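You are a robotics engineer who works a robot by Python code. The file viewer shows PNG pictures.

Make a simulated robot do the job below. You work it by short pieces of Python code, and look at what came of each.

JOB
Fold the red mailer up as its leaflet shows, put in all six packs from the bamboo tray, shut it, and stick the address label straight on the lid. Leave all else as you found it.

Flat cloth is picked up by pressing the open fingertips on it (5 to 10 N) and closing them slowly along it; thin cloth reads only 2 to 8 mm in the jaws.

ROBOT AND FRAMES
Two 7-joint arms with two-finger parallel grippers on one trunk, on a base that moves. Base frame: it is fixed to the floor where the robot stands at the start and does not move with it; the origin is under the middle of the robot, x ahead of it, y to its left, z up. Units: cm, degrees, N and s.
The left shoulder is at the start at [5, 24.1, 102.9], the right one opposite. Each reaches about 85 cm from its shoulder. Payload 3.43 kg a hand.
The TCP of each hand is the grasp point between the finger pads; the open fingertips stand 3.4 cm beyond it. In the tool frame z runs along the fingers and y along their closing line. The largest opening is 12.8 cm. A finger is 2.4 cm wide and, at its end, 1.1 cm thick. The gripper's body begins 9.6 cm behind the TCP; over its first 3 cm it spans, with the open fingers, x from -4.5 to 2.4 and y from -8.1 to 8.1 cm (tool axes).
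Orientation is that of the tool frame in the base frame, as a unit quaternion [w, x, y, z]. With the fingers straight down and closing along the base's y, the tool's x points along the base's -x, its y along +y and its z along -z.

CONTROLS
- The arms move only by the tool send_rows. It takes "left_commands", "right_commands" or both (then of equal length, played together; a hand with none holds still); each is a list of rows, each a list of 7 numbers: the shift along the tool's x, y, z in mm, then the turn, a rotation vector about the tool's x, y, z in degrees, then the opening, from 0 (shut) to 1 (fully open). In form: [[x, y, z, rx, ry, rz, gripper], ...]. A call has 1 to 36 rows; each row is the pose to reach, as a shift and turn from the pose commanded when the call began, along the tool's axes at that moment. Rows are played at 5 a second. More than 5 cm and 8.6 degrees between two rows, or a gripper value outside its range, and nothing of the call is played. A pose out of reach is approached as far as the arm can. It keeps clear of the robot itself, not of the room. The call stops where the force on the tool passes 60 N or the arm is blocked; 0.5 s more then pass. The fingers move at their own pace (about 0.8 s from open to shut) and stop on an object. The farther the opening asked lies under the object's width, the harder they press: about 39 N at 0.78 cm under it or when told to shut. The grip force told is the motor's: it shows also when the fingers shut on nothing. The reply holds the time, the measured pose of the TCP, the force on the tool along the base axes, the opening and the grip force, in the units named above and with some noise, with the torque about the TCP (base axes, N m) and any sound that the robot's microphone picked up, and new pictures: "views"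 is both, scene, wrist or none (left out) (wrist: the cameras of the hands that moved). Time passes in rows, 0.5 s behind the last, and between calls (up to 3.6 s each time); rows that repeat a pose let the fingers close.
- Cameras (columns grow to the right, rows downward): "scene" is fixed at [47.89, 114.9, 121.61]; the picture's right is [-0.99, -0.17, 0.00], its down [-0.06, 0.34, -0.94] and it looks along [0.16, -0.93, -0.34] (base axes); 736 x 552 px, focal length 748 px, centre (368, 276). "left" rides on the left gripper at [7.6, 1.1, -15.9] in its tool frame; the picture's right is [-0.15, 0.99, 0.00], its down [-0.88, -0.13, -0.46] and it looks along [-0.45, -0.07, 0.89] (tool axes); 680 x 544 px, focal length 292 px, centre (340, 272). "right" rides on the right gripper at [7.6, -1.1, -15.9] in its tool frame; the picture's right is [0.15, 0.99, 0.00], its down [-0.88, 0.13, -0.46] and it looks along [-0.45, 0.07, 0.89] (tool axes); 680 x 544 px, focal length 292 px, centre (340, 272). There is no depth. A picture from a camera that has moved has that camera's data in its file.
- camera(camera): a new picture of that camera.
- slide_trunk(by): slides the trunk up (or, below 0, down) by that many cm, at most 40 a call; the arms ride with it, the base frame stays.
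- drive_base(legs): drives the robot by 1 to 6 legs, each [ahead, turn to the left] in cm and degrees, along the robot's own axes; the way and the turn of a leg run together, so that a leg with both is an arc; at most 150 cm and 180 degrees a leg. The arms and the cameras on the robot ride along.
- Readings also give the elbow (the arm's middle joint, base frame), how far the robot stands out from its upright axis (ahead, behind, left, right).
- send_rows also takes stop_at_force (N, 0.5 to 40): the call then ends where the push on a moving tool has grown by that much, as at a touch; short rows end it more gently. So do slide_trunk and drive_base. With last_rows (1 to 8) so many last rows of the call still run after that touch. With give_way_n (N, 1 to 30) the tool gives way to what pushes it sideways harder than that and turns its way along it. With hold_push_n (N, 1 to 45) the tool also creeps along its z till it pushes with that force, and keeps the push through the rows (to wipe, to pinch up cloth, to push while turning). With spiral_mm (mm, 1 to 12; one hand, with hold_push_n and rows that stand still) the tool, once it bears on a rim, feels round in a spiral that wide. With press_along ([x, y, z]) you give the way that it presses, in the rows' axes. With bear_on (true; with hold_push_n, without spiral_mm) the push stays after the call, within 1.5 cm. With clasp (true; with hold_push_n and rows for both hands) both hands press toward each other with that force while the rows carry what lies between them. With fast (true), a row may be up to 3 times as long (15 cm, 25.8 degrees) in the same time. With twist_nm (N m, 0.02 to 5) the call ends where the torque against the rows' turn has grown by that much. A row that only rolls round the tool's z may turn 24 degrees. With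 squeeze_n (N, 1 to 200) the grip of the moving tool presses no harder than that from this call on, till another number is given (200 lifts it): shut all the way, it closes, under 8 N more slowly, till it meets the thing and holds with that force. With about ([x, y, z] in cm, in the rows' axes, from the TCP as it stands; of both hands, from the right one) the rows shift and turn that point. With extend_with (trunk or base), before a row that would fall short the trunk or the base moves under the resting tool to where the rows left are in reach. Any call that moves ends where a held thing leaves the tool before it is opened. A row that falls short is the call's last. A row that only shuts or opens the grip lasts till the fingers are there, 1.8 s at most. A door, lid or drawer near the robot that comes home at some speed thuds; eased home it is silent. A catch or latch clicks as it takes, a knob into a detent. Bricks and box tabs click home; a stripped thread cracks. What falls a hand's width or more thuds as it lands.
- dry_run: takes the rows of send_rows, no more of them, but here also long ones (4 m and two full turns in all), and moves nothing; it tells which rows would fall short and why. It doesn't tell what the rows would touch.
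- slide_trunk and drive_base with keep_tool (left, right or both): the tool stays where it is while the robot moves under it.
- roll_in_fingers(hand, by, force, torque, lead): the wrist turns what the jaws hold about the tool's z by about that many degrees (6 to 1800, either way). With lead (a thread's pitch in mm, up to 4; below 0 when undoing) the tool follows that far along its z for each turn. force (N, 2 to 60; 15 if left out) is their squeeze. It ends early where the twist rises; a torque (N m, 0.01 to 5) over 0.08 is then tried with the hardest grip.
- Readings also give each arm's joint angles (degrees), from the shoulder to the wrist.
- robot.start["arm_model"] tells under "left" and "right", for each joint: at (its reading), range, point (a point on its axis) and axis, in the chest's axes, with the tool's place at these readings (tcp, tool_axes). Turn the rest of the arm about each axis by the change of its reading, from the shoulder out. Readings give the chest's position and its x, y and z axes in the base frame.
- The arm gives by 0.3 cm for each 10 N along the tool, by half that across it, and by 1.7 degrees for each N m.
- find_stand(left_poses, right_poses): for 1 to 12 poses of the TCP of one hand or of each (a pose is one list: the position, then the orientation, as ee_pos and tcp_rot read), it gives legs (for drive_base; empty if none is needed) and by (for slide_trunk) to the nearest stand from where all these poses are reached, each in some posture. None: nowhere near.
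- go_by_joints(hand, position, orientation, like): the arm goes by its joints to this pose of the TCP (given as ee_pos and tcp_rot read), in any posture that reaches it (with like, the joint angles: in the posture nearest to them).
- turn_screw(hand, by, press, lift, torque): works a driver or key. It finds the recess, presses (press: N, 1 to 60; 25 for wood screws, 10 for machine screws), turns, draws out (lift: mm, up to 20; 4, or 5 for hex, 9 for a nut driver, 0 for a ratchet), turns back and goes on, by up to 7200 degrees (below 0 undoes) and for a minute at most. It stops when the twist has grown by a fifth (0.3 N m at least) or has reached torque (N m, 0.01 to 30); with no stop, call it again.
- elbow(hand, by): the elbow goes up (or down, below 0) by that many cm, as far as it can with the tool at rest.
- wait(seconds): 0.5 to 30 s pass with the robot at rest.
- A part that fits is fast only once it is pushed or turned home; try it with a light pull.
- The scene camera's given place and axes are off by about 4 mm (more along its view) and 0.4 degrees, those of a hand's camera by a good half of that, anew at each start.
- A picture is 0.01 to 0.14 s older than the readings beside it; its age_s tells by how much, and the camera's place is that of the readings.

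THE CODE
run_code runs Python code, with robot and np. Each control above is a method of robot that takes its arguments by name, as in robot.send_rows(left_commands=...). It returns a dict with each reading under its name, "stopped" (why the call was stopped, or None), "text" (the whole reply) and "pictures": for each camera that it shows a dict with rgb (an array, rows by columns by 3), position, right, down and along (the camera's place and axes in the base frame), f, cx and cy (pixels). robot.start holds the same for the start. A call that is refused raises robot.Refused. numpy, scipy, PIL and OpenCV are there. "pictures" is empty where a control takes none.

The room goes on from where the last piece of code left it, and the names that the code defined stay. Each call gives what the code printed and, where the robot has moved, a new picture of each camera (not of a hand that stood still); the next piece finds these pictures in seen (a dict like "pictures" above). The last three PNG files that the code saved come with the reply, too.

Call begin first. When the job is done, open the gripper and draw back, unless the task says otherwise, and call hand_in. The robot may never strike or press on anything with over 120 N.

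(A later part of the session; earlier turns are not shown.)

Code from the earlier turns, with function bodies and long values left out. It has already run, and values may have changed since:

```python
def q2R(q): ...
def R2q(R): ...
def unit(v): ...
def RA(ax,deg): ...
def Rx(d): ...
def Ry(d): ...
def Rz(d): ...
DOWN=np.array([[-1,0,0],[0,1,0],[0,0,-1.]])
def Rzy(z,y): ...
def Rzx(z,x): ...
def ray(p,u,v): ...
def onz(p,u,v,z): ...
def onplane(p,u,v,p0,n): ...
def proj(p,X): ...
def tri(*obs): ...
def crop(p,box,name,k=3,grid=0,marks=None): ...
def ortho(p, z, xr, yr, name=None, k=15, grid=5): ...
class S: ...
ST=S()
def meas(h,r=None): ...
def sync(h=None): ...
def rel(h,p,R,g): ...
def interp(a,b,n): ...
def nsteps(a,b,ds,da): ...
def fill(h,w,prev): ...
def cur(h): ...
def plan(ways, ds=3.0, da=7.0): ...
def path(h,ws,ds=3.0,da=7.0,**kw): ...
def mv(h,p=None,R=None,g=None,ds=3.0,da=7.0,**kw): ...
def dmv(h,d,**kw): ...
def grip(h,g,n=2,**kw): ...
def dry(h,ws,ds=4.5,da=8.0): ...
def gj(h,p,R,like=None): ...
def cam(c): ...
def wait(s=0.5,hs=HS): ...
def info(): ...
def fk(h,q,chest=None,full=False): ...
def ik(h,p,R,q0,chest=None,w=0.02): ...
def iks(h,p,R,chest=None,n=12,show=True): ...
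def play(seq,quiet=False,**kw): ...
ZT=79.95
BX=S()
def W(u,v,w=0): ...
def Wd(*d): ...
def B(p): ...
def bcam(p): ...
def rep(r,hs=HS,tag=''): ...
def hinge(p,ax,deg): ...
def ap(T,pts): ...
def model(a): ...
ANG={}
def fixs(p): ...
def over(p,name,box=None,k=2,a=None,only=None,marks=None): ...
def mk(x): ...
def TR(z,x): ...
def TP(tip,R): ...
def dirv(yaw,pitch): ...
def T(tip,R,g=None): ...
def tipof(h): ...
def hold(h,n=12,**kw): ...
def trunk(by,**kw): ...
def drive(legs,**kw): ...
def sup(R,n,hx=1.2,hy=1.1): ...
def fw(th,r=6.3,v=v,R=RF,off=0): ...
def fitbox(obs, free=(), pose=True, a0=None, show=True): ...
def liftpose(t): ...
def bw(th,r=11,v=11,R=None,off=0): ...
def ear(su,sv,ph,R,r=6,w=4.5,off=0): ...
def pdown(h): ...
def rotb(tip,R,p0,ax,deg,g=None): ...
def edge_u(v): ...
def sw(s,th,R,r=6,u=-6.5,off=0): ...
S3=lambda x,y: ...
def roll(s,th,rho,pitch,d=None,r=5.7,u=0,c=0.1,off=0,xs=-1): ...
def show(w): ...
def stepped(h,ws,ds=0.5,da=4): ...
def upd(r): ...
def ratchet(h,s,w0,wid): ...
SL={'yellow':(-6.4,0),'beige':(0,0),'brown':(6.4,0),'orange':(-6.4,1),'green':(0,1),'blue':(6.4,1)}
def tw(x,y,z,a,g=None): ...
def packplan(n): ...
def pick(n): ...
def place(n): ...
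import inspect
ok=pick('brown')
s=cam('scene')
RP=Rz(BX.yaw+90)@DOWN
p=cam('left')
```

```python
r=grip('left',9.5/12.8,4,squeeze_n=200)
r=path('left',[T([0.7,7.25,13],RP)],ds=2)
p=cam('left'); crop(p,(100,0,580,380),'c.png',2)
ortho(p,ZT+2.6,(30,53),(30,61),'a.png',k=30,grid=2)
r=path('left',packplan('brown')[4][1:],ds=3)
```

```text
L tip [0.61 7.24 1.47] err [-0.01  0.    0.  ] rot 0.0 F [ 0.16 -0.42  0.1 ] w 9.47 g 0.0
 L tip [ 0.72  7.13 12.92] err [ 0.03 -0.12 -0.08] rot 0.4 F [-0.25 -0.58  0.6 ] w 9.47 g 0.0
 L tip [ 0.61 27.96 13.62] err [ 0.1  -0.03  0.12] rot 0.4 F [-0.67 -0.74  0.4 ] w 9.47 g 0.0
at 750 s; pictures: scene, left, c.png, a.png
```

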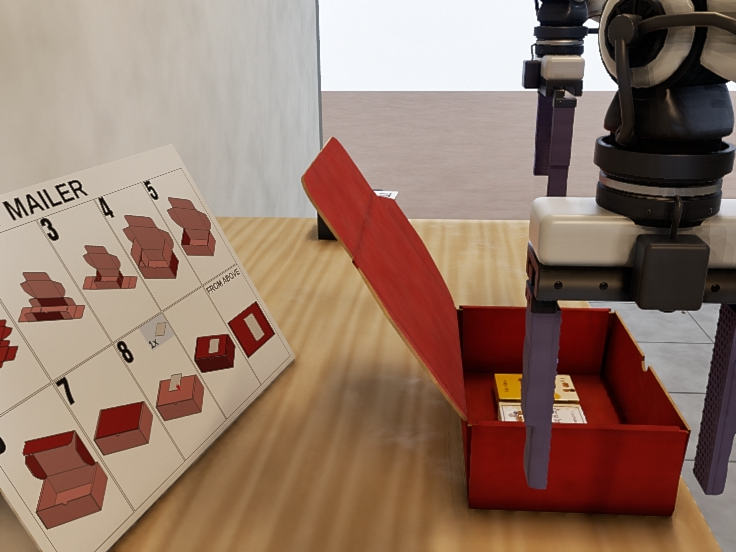

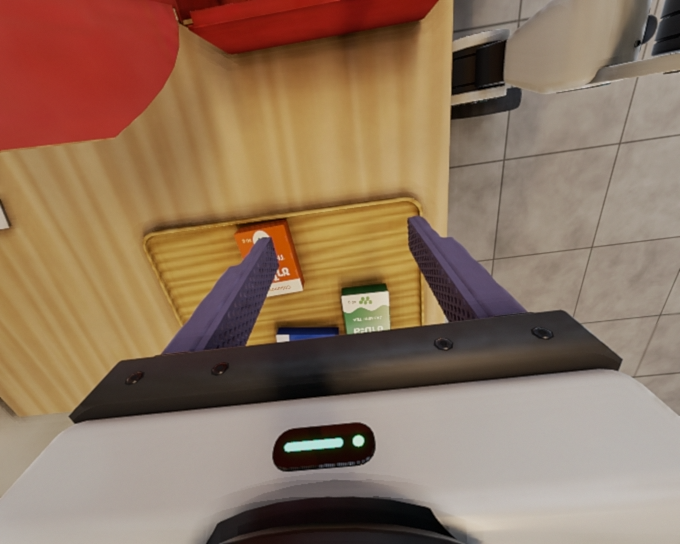

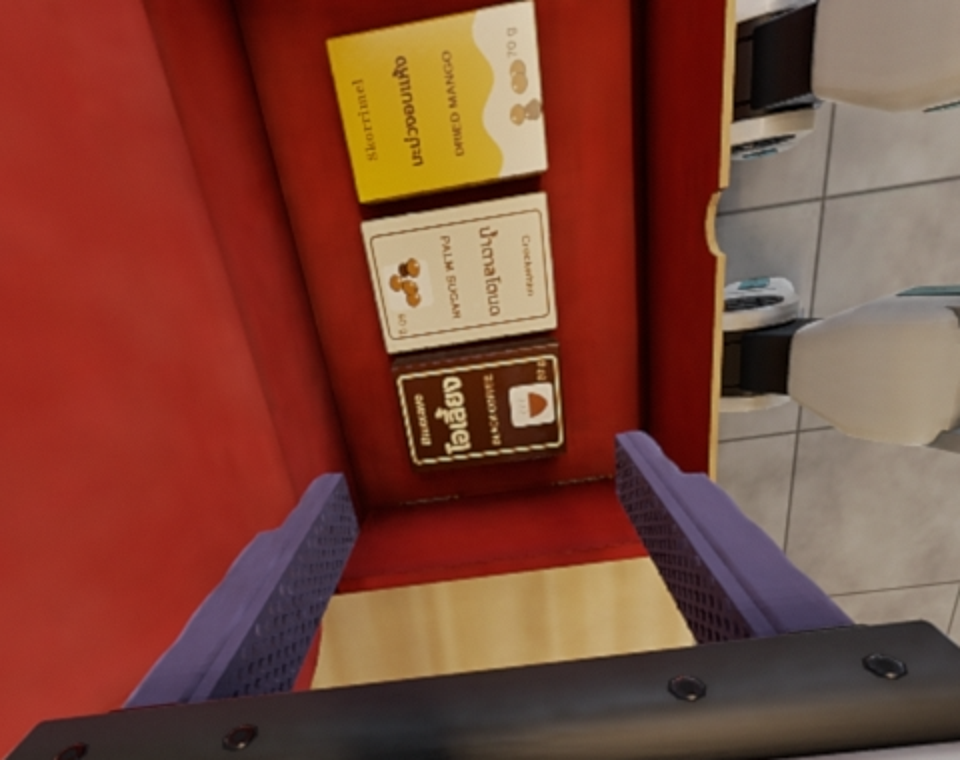

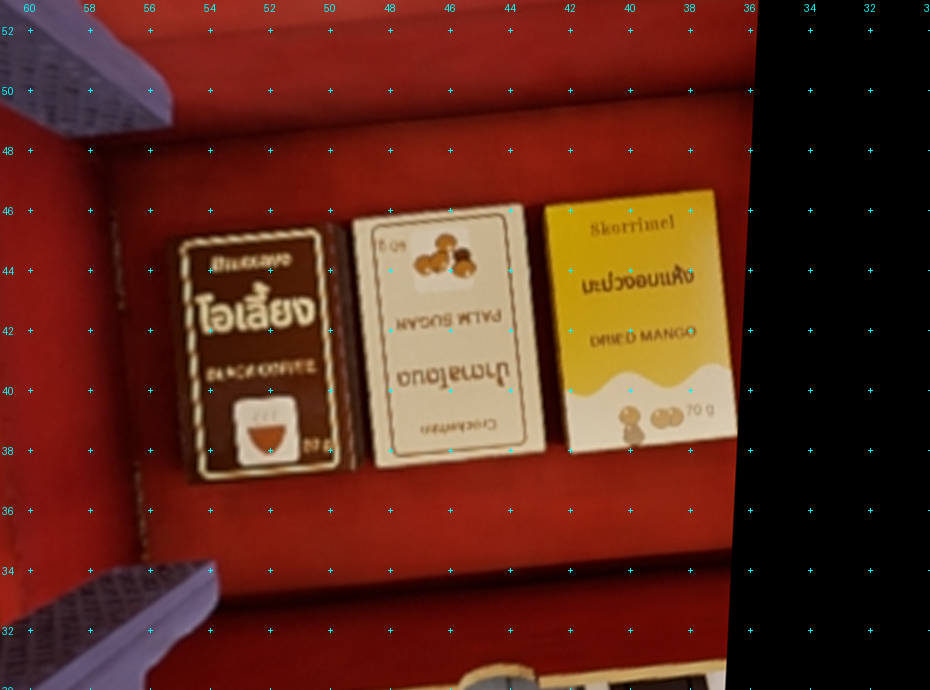

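```python
SL['orange']=(-6.5,1); SL['green']=(0.3,1); SL['blue']=(7.1,1)
ok=pick('orange'); print(ok)
if ok: print(place('orange'))
```

```text
L tip [ 9.55 33.87  4.59] err [-0.08  0.    0.04] rot 0.4 F [ 0.26  0.68 -0.3 ] w 9.86 g 0.0
 L tip [ 9.58 33.78  1.56] err [-0.04 -0.09  0.06] rot 0.5 F [ 0.37 -0.34  1.1 ] w 9.86 g 0.0
 L tip [ 9.58 33.77  1.56] err [-0.04 -0.1   0.06] rot 0.5 F [-0.3   0.03  0.1 ] w 8.4 g 9.5
 L tip [ 9.5  34.06 10.11] err [-0.15  0.18  0.06] rot 0.4 F [-0.8   0.07 -0.9 ] w 8.4 g 9.1
True
 L tip [ 0.75 -6.61 12.71] err [ 0.08 -0.12 -0.29] rot 0.5 F [-0.25 -0.48 -0.5 ] w 8.4 g 9.3
 L tip [ 0.66 -6.42  5.16] err [-0.03  0.06 -0.14] rot 0.4 F [-0.62  0.86 -0.7 ] w 8.4 g 9.6
 L tip [ 0.83 -6.44  3.19] err [0.14 0.06 0.09] rot 0.3 F [0.02 0.2  0.5 ] w 8.4 g 9.4
   !! stopped in row 9 (left hand): the force on the tool changed by as much as was asked; the commanded pose now lies on the row's line, as far along as the tool got
odd height
False
at 773 s; pictures: scene, left, a.png, b.png
```

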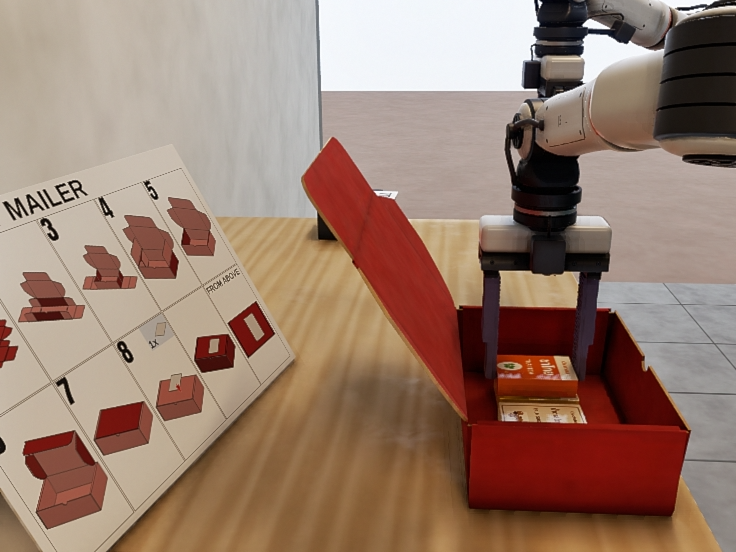

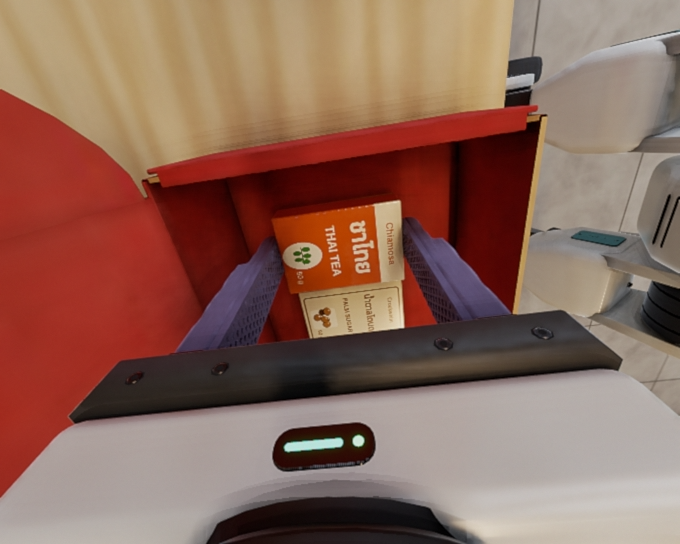

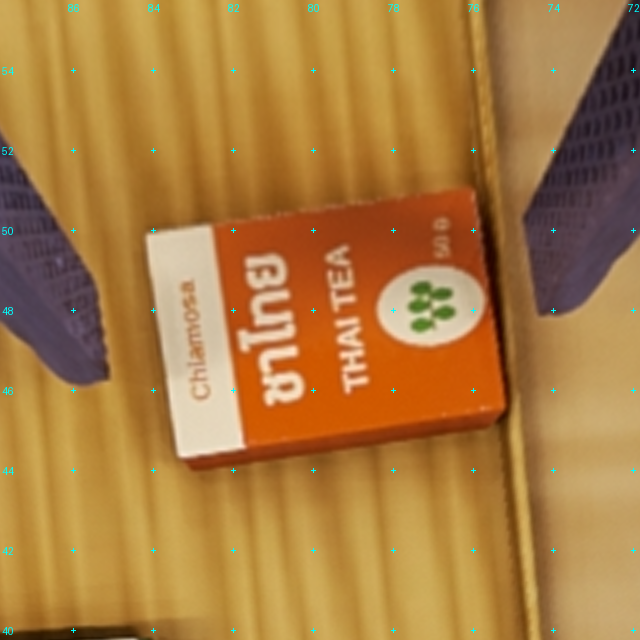

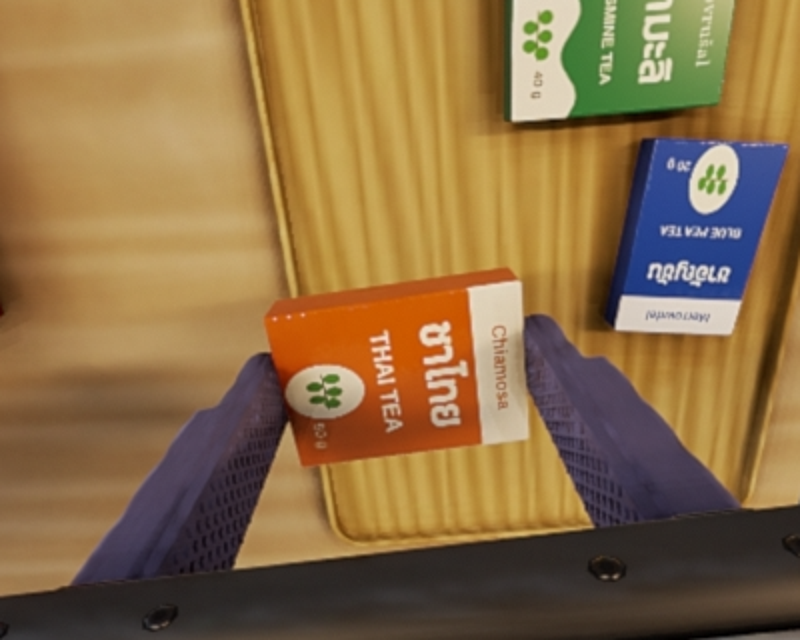

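```python
def finish(n):
    pre,dn,go,put,back=packplan(n)
    r=grip('left',9.5/12.8,4,squeeze_n=200)
    r=path('left',back[:1],ds=2); crop(cam('left'),(100,0,580,380),'c.png',2)
    r=path('left',back[1:],ds=3); return True
def place(n):
    pre,dn,go,put,back=packplan(n)
    r=path('left',go[1:3],ds=2.5,da=6)
    if r['bad']: return False
    r=path('left',go[3:],ds=1.5,stop_at_force=4)
    if r['bad']: return False
    r=path('left',[T([0.7,SL[n][0],2.6],RP)],ds=0.25,stop_at_force=2.5)
    if abs(tipof('left')[2]-3.2)>0.45: print('odd height'); return False
    return finish(n)
finish('orange')
ok=pick('green'); print(ok)
if ok: print(place('green'))
```

```text
L tip [ 0.7  -6.55  3.07] err [-0.12 -0.12 -0.12] rot 0.0 F [-0.51  1.05  0.5 ] w 9.49 g 0.0
 L tip [ 0.48 -6.53 12.95] err [-0.21 -0.05 -0.05] rot 0.5 F [0.32 0.17 0.3 ] w 9.49 g 0.0
 L tip [ 0.3  27.84 13.43] err [-0.19 -0.18 -0.07] rot 0.4 F [0.32 0.17 0.1 ] w 9.49 g 0.0
 L tip [-1.02 43.22  4.54] err [-0.34 -0.25 -0.01] rot 0.4 F [-0.22 -0.18  0.  ] w 9.79 g 0.0
 L tip [-0.95 43.42  1.55] err [-0.29 -0.05  0.05] rot 0.5 F [-0.94 -0.41  0.3 ] w 9.79 g 0.1
 L tip [-0.96 43.43  1.54] err [-0.3  -0.04  0.04] rot 0.5 F [-0.03 -0.3   1.  ] w 8.37 g 11.0
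 L tip [-0.95 43.4   9.99] err [-0.29 -0.07 -0.06] rot 0.5 F [-0.1   0.01 -0.1 ] w 8.37 g 10.8
True
 L tip [ 0.76  0.18 12.92] err [ 0.06 -0.1  -0.08] rot 0.3 F [0.15 0.59 0.  ] w 8.37 g 11.6
 L tip [0.64 0.15 5.27] err [-0.06 -0.14 -0.03] rot 0.4 F [ 0.09  1.   -0.1 ] w 8.37 g 10.7
 L tip [0.52 0.2  3.11] err [-0.18 -0.09  0.51] rot 0.4 F [-1.   -0.01  0.6 ] w 8.38 g 10.9
   !! stopped in row 11 (left hand): the force on the tool changed by as much as was asked; the commanded pose now lies on the row's line, as far along as the tool got
 L tip [0.51 0.21 3.11] err [-0.01  0.    0.  ] rot 0.0 F [ 0.6  -1.16 -0.7 ] w 9.47 g 0.0
 L tip [ 0.78  0.11 13.14] err [ 0.1  -0.18  0.14] rot 0.2 F [ 0.34 -0.63 -0.2 ] w 9.47 g 0.0
 L tip [ 0.52 28.01 13.56] err [0.03 0.01 0.06] rot 0.2 F [ 0.43  0.26 -0.6 ] w 9.47 g 0.0
True
at 805 s; pictures: scene, left, a.png, b.png, c.png
```

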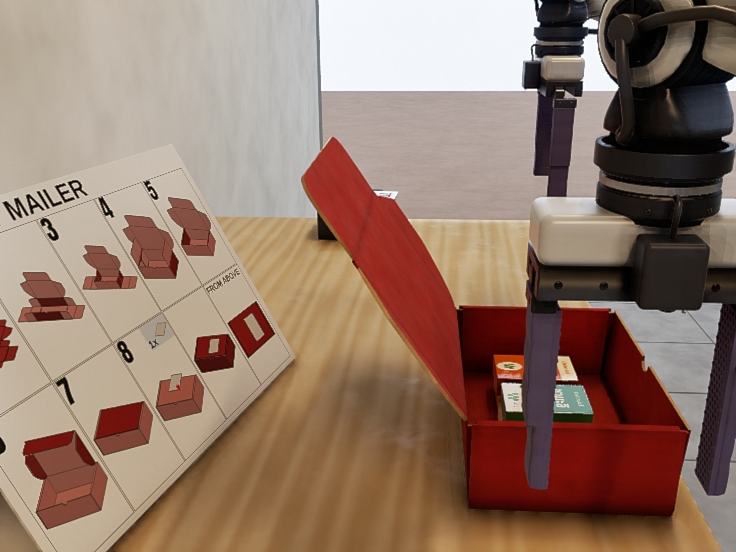

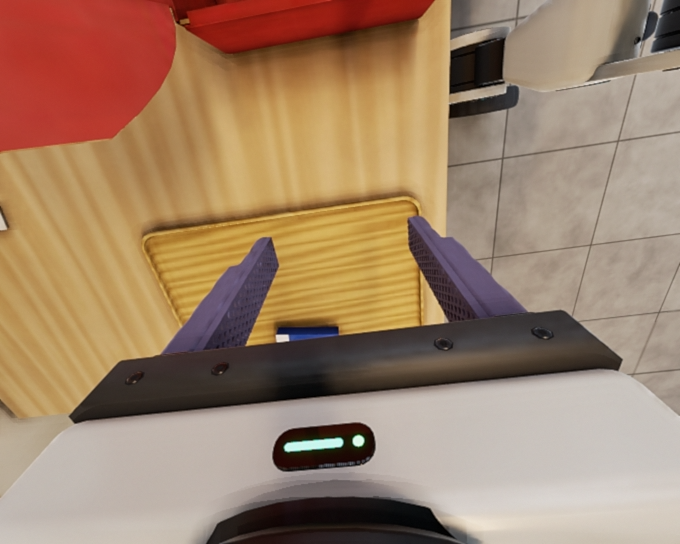

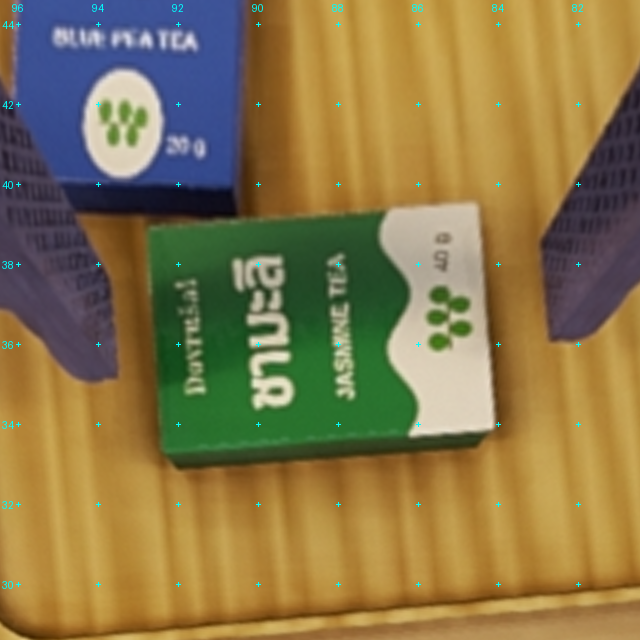

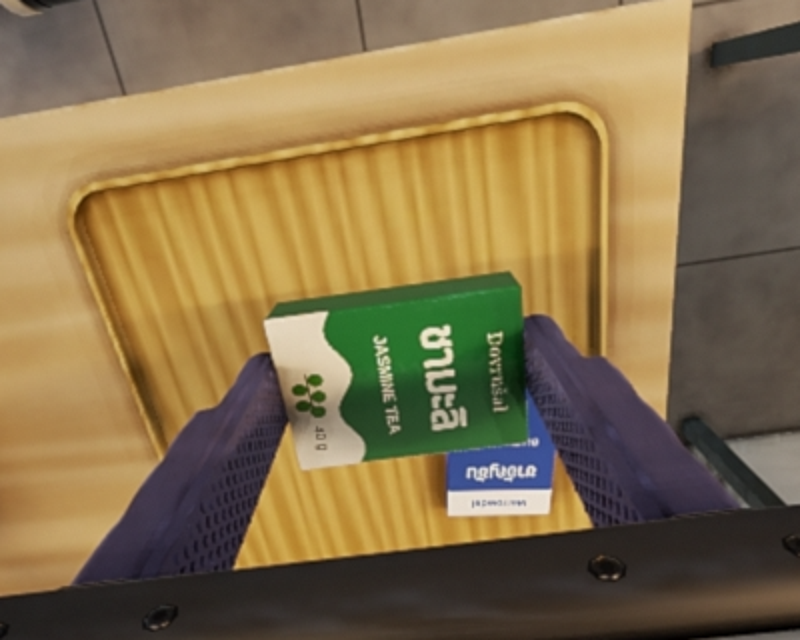

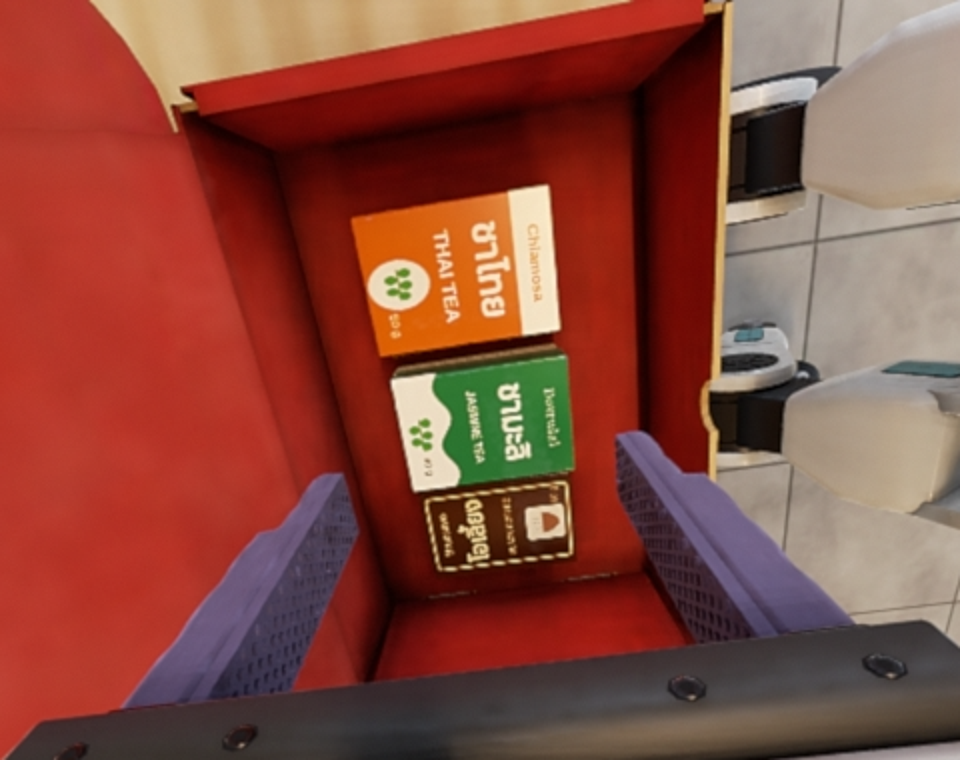

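```python
ok=pick('blue'); print(ok)
if ok: print(place('blue'))
```

```text
L tip [ 7.54 47.61  4.91] err [-0.19  0.05  0.36] rot 0.3 F [ 0.57 -0.35 -1.1 ] w 9.79 g 0.0
 L tip [ 7.72 47.64  1.89] err [-0.03  0.1   0.39] rot 0.2 F [ 0.21  0.08 -0.7 ] w 9.79 g 0.1
 L tip [ 7.71 47.64  1.89] err [-0.03  0.1   0.39] rot 0.3 F [0.53 0.25 0.2 ] w 8.33 g 10.7
 L tip [ 7.7  47.71 10.24] err [-0.05  0.17  0.19] rot 0.2 F [ 0.62 -0.86 -0.6 ] w 8.33 g 10.9
True
 L tip [ 0.78  6.83 12.92] err [ 0.11 -0.28 -0.08] rot 0.4 F [ 0.23  0.28 -0.8 ] w 8.33 g 10.5
 L tip [0.78 7.03 5.16] err [ 0.08 -0.07 -0.14] rot 0.3 F [-0.03  0.81 -0.8 ] w 8.33 g 10.3
 L tip [0.66 7.02 3.88] err [-0.03 -0.09  1.28] rot 0.3 F [-0.34 -0.37  1.1 ] w 8.33 g 10.5
   !! stopped in row 8 (left hand): the force on the tool changed by as much as was asked; the commanded pose now lies on the row's line, as far along as the tool got
odd height
False
at 824 s; pictures: scene, left, a.png, b.png
```

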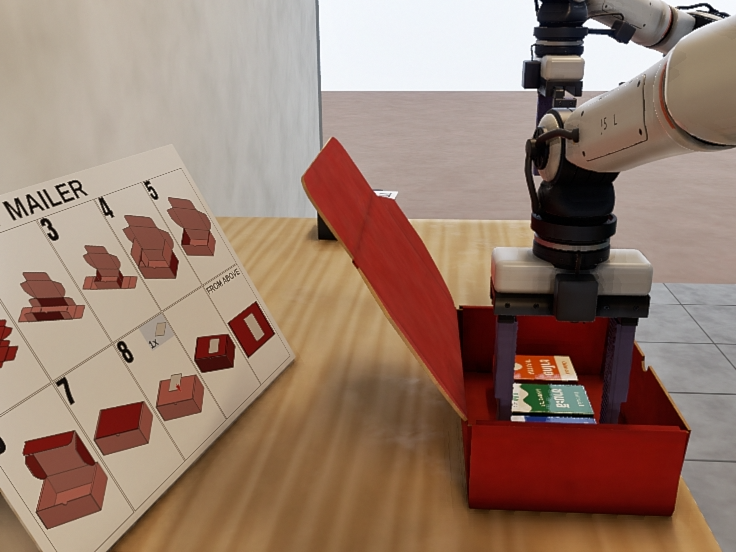

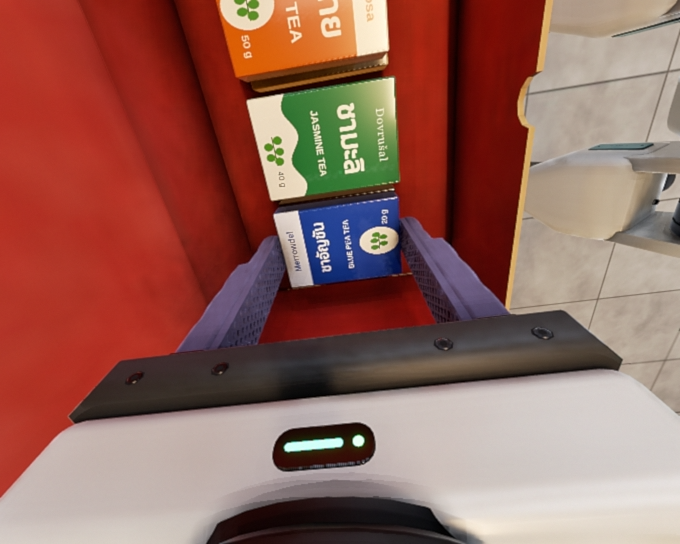

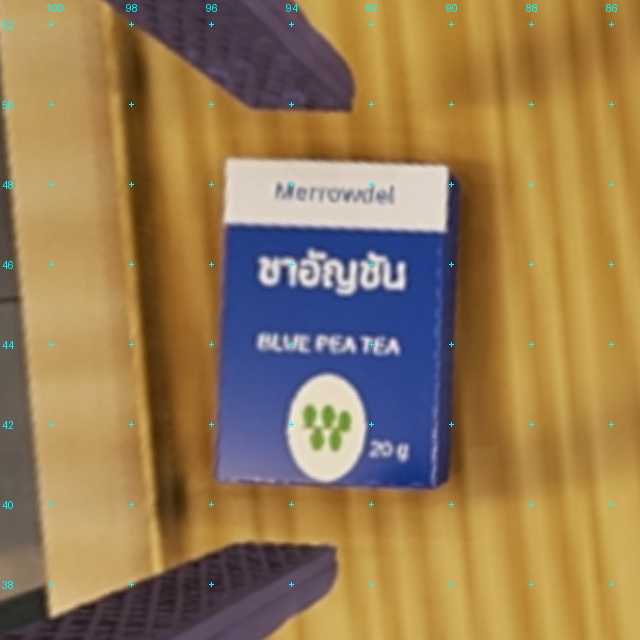

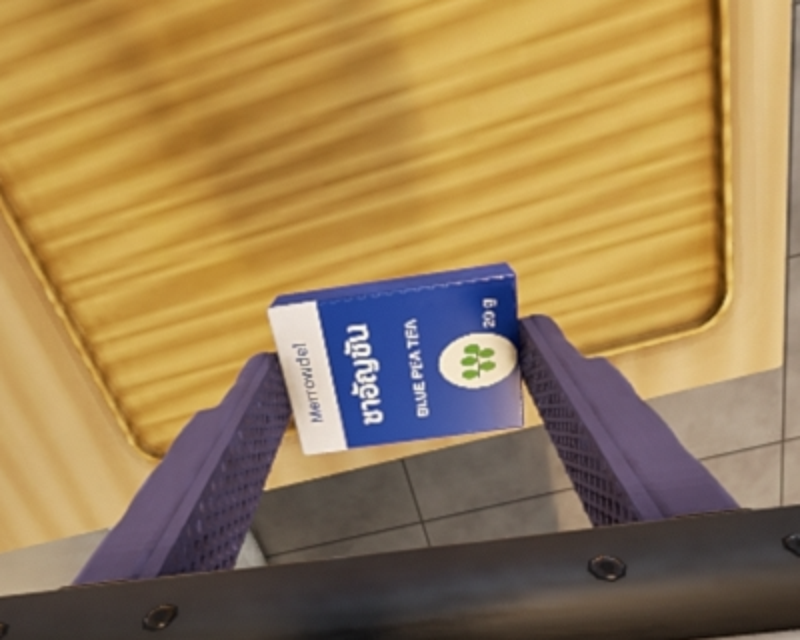

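```python
r=grip('left',9.5/12.8,4,squeeze_n=200)
r=path('left',[T([0.7,7.1,13],RP)],ds=2)
p=cam('left'); crop(p,(100,0,580,380),'c.png',2)
ortho(p,ZT+4.0,(30,53),(30,61),'a.png',k=30,grid=2)
r=path('left',packplan('brown')[4][1:],ds=3)
s=cam('scene'); crop(s,(0,130,330,552),'b.png',2.6)
```

```text
L tip [0.81 6.87 3.96] err [ 0.16 -0.14  0.08] rot 0.0 F [-0.36 -0.67 -0.9 ] w 9.45 g 0.0
 L tip [ 0.77  7.18 13.09] err [0.06 0.08 0.09] rot 0.3 F [ 0.4  -1.14 -0.6 ] w 9.45 g 0.0
 L tip [ 0.74 28.21 13.46] err [ 0.21  0.24 -0.04] rot 0.3 F [-0.35  0.53 -0.8 ] w 9.45 g 0.1
at 828 s; pictures: scene, left, c.png, a.png, b.png
```

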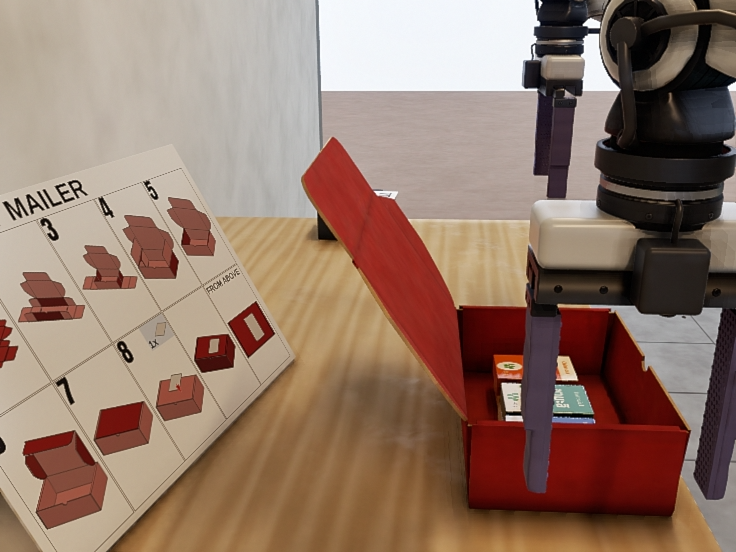

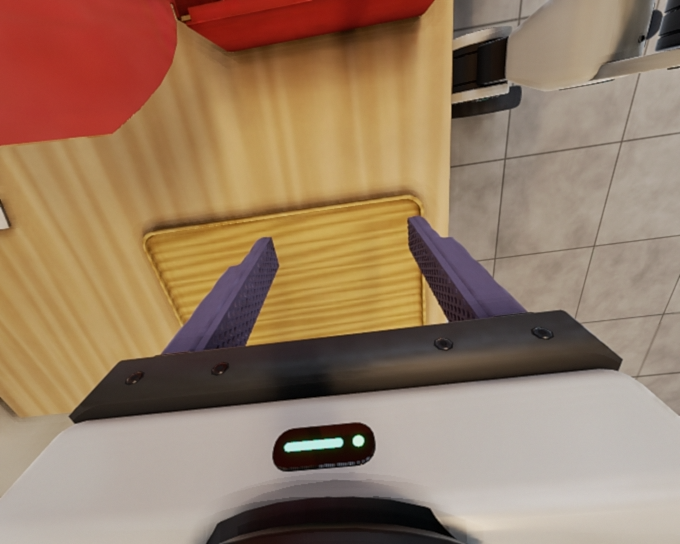

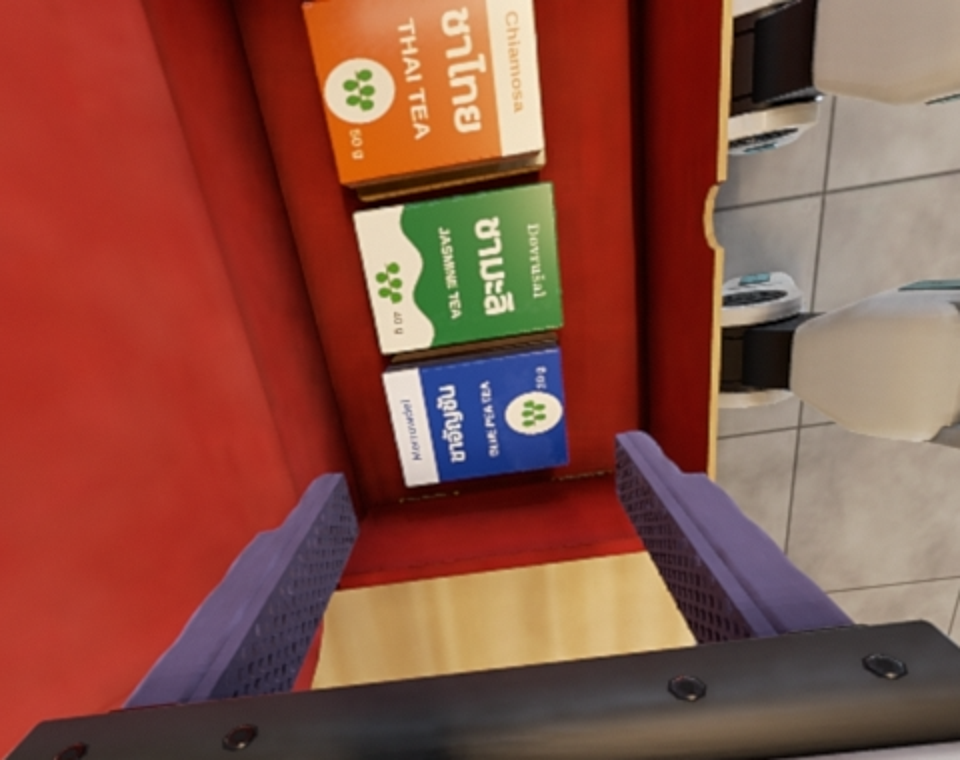

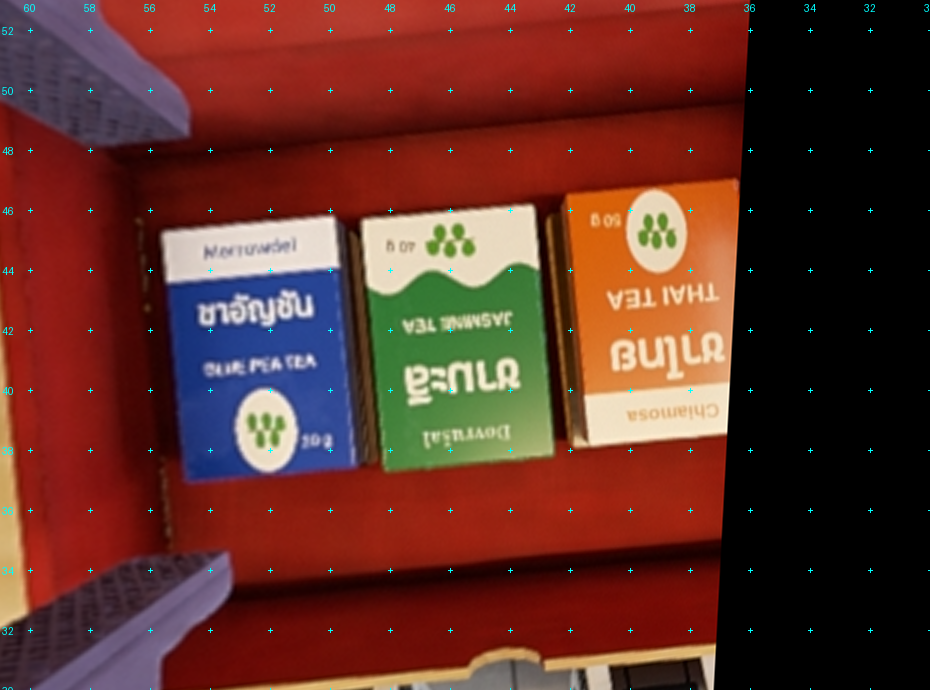

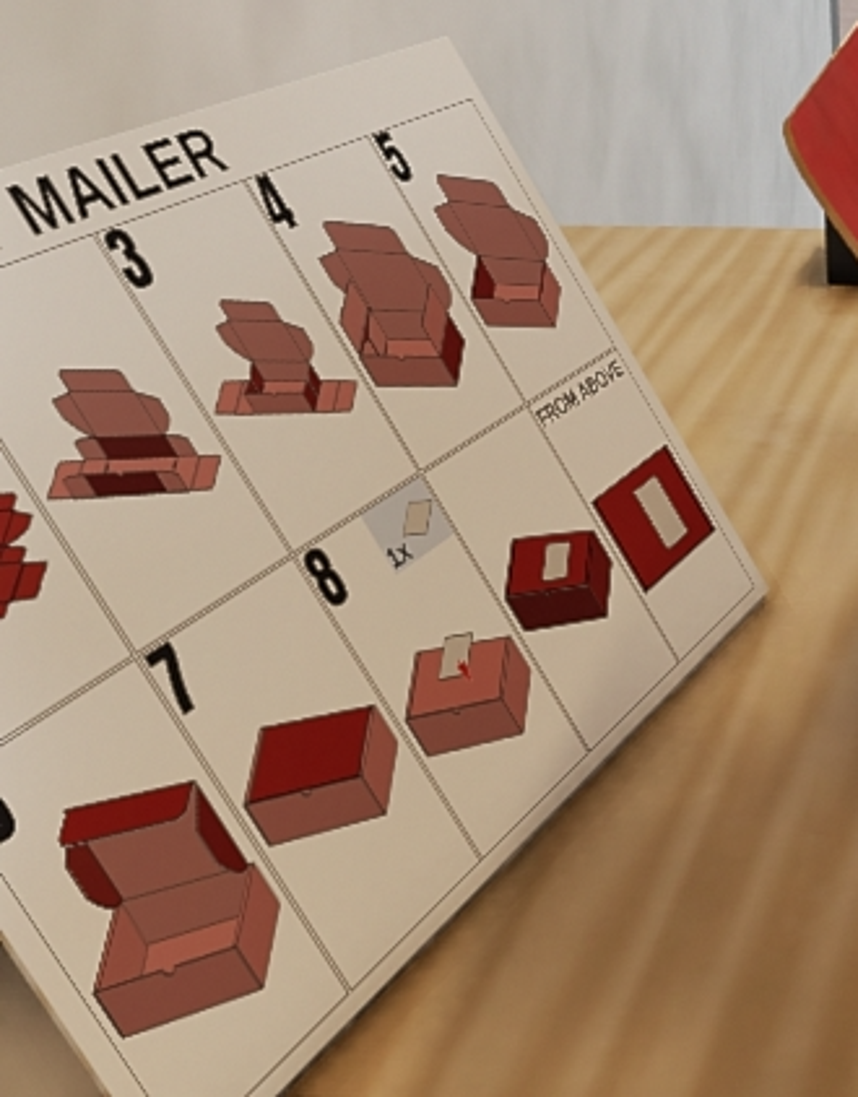

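```python
def sph(h):
    print(h,'joints',ST.last[h+'_joint angles'],'elbow',ST.last[h+'_elbow'])
info()
ANG.update(lid=-32,dL=10,dR=0,t=0)
s=cam('scene'); over(s,'a.png',(280,110,720,540),2.2)
# candidate view poses
for h,sg in (('left',1),('right',-1)):
    for name,R in (('camdown',TR(dirv(-sg*40,35),[0,0,-1])),('camup',TR(dirv(-sg*40,35),[0,0,1]))):
        print(h,name); iks(h,TP([2,sg*22,22],R),R)
```

```text
clock 828.5
left_joint angles [113.1, 56.6, -108.5, 113.1, 101.9, -85.8, 142.8]
left_elbow [17.35, 94.47, 122.07]
right_joint angles [89.9, 81.4, -71.0, 118.0, 98.8, -106.5, 39.3]
right_elbow [18.75, -9.81, 115.86]
trunk travel left (down, up) [-32.5, 7.6]
robot x, y, heading [0.85, 43.05, 6.8]
chest position [0.94, 43.02, 115.34]
stands out [48.2, 28.0, 55.7, 60.9]
left camdown
  q [   2.  129.  -14.  142. -123.   -1. -128.] margin 2 elbow [  1.  92. 134.]
  q [  18.  105.  -18.  142.  -92.   25. -167.] margin 2 elbow [ -1.  97. 123.]
  q [ -4.  73.  17. 142.  82. -56.   9.] margin 2 elbow [  1.  97. 107.]
  q [  3. 128. -14. 142.  38.   1.  70.] margin 2 elbow [  1.  92. 134.]
left camup
  q [ -6.  75.  18. 142. -98.  54.   9.] margin 2 elbow [  1.  98. 108.]
  q [ 34.  98. -31. 142. -94.  32.  12.] margin 2 elbow [ -1.  98. 119.]
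  q [  3. 127. -14. 142. 140.  -1. 149.] margin 2 elbow [  1.  92. 134.]
  q [  17.  105.  -18.  142.   88.  -24. -167.] margin 2 elbow [ -1.  97. 123.]
  q [155. -12. 147. 142. -78. -71.  31.] margin 0 elbow [ 18.  64. 142.]
right camdown
  q [ 16. 128. -31. 141.   3.   8. 100.] margin 3 elbow [  8.  -6. 133.]
  q [-15.  61.  35. 141.  86. -68.  -2.] margin 3 elbow [ 10.  -8. 101.]
  q [  11.  134.  -30.  141. -133.  -11. -122.] margin 3 elbow [  9.  -3. 136.]
right camup
  q [150. -10. 135. 141. -84. -78.  29.] margin 3 elbow [ 25.  25. 141.]
  q [-16.  62.  36. 141. -93.  67.  -2.] margin 3 elbow [ 10.  -8. 102.]
  q [ 43. 111. -45. 141. -73.  23.  -9.] margin 3 elbow [  6. -10. 124.]
  q [ 58. 107. -58. 141. -78.  29.  -6.] margin 3 elbow [  6. -11. 120.]
  q [ 24. 121. -34. 141. 133. -11. 148.] margin 3 elbow [  7.  -8. 130.]
at 828 s; pictures: a.png
```

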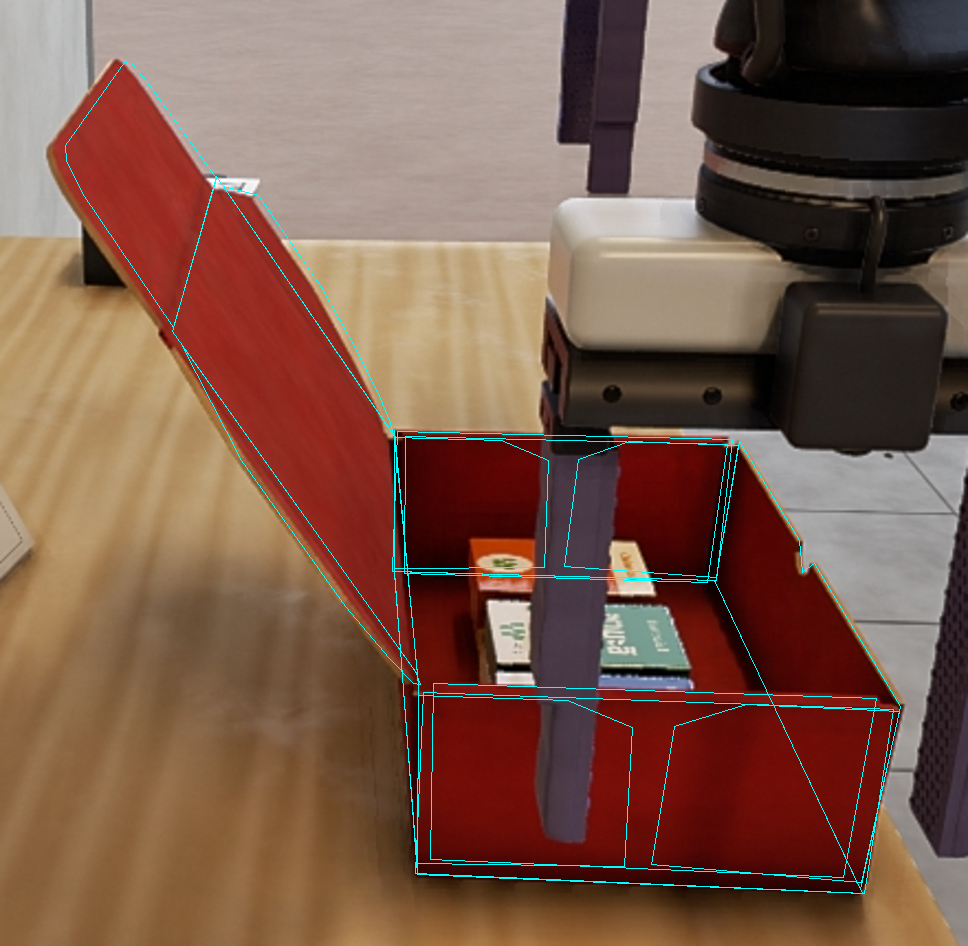

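```python
RVL=TR(dirv(-35,68),[0,0,-1]); RVR=TR(dirv(35,68),[0,0,-1])
wl=[T([4,27,16],RP),T([6,22,19],RVL,0.3)]; wr=[T([-2,-32,18],ST.cmd['right'][1]),T([6,-22,19],RVR,0.3)]
dry('left',wl); dry('right',wr)
```

```text
every row is in reach
every row is in reach
at 828 s; pictures: scene
```

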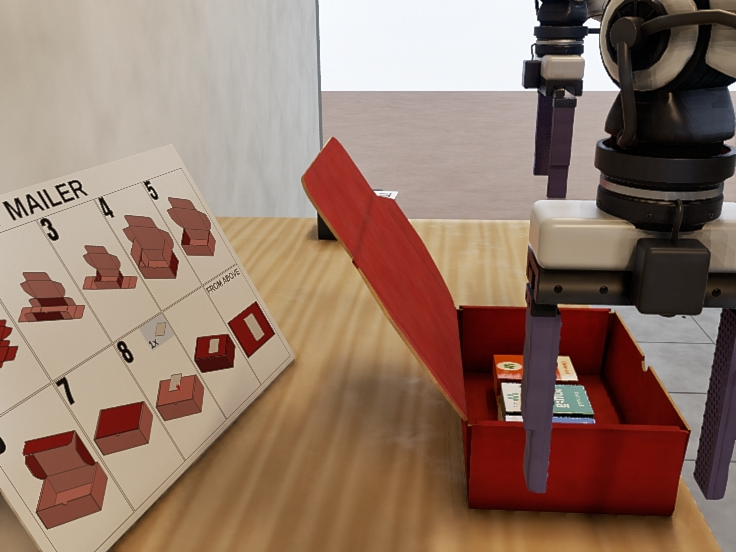

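```python
r=play(plan({'left':wl,'right':wr},ds=3,da=8))
sph('left'); sph('right')
pl=cam('left'); pr=cam('right'); ps=cam('scene')
over(pl,'a.png',(0,0,680,400),1.8); over(pr,'b.png',(0,0,680,400),1.8)
```

```text
L tip [ 6.13 22.04 19.08] err [0.13 0.05 0.08] rot 0.2 F [-0.68  0.26 -0.1 ] w 3.88 g 0.0
 R tip [  5.95 -22.17  18.84] err [-0.06 -0.16 -0.16] rot 0.5 F [ 0.08  0.9  -0.5 ] w 3.8 g 0.0
left joints [110.6, 59.5, -97.4, 117.7, 95.8, -73.9, 22.5] elbow [16.25, 94.77, 121.12]
right joints [85.1, 67.7, -67.1, 120.3, 90.1, -85.9, 19.1] elbow [25.26, -6.41, 114.89]
at 832 s; pictures: scene, right, left, a.png, b.png
```

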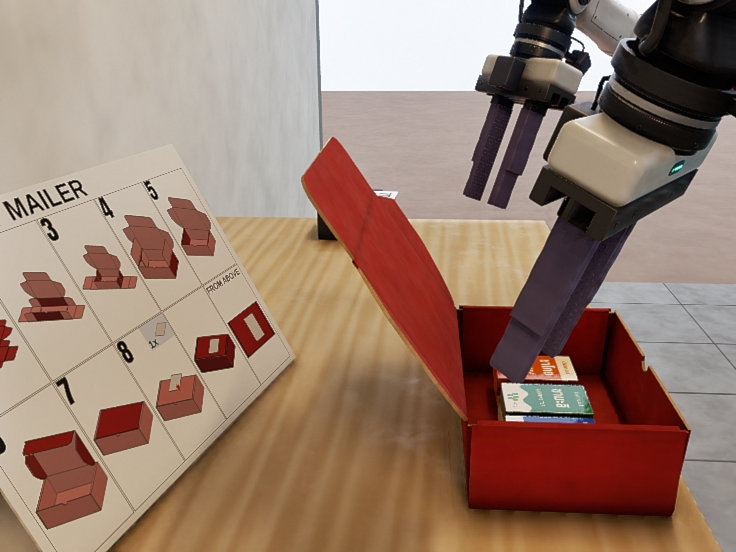

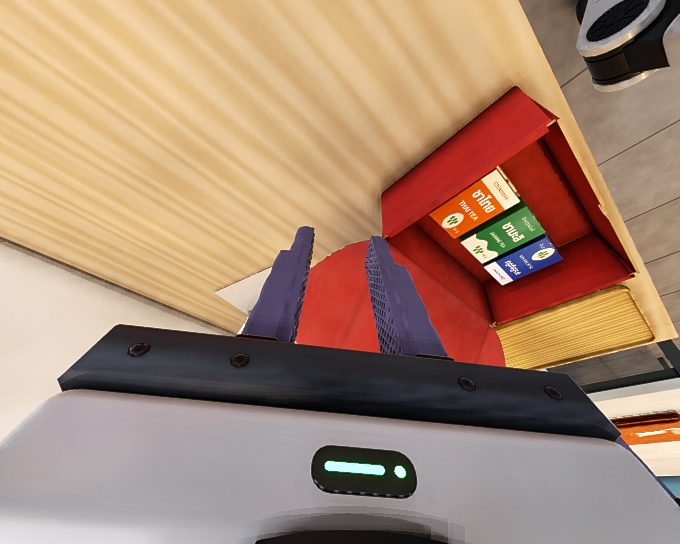

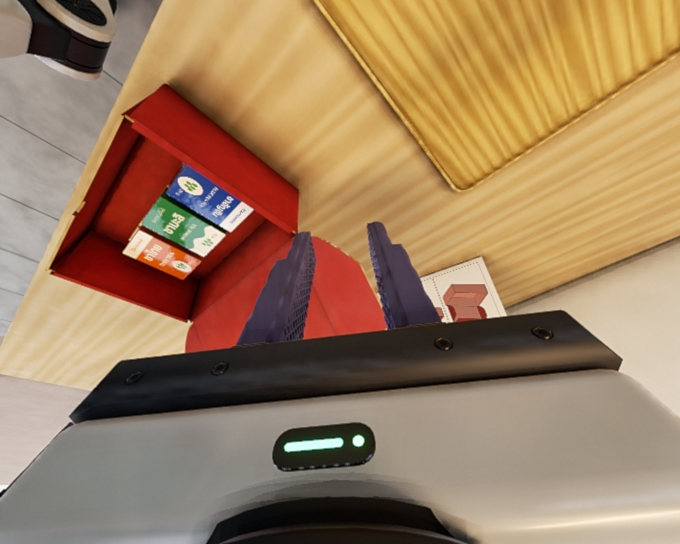

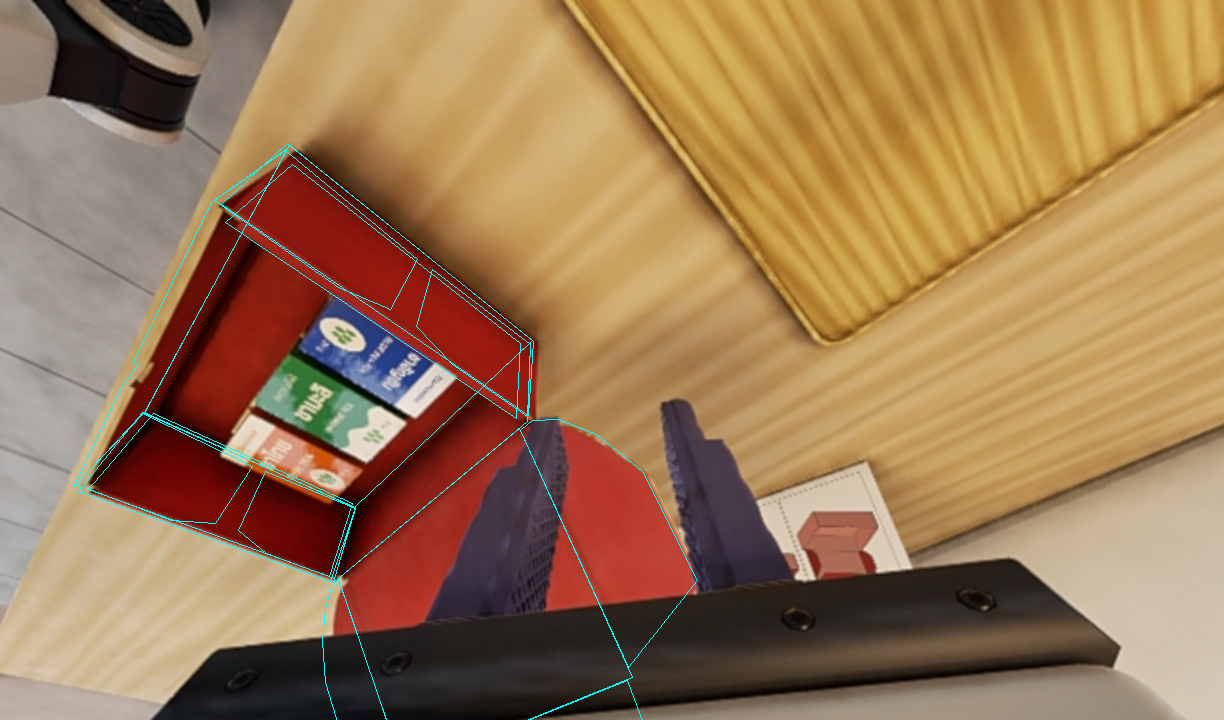

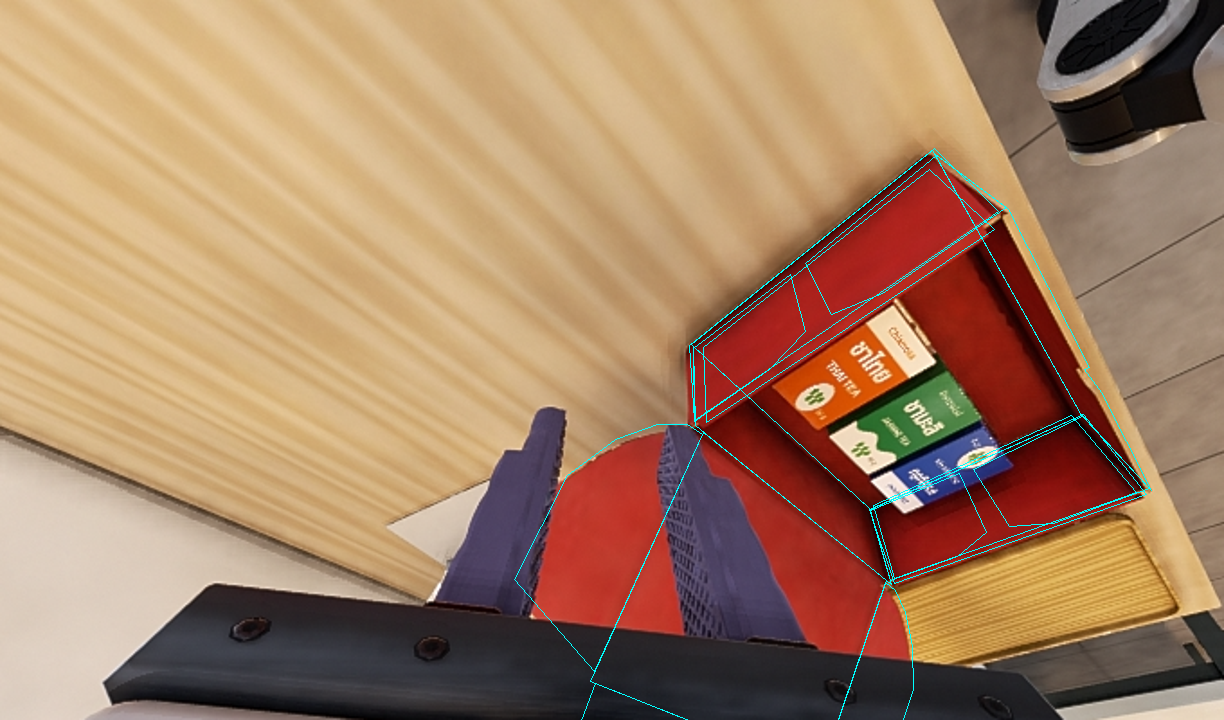

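```python
pl0,pr0=pl,pr
RVL2=TR(dirv(-30,52),[0,0,-1]); RVR2=TR(dirv(30,52),[0,0,-1])
wl=[T([13,19,28],RVL2,0.9)]; wr=[T([13,-19,28],RVR2,0.9)]
dry('left',wl); dry('right',wr)
r=play(plan({'left':wl,'right':wr},ds=3,da=8))
sph('left'); sph('right')
pl=cam('left'); pr=cam('right'); ps=cam('scene')
over(pl,'a.png',(0,0,680,400),1.8); over(pr,'b.png',(0,0,680,400),1.8)
```

```text
every row is in reach
every row is in reach
 L tip [13.19 18.94 28.08] err [ 0.2  -0.05  0.08] rot 0.2 F [-0.85  0.58  0.2 ] w 11.51 g 0.0
 R tip [ 12.86 -19.24  28.01] err [-0.14 -0.23  0.01] rot 0.5 F [ 0.54 -0.65  0.4 ] w 11.48 g 0.1
left joints [114.5, 55.9, -93.5, 112.3, 91.6, -66.2, 28.5] elbow [17.18, 93.93, 123.41]
right joints [89.7, 62.6, -62.6, 114.9, 85.7, -80.0, 24.2] elbow [27.48, -4.98, 116.44]
at 834 s; pictures: scene, right, left, a.png, b.png
```

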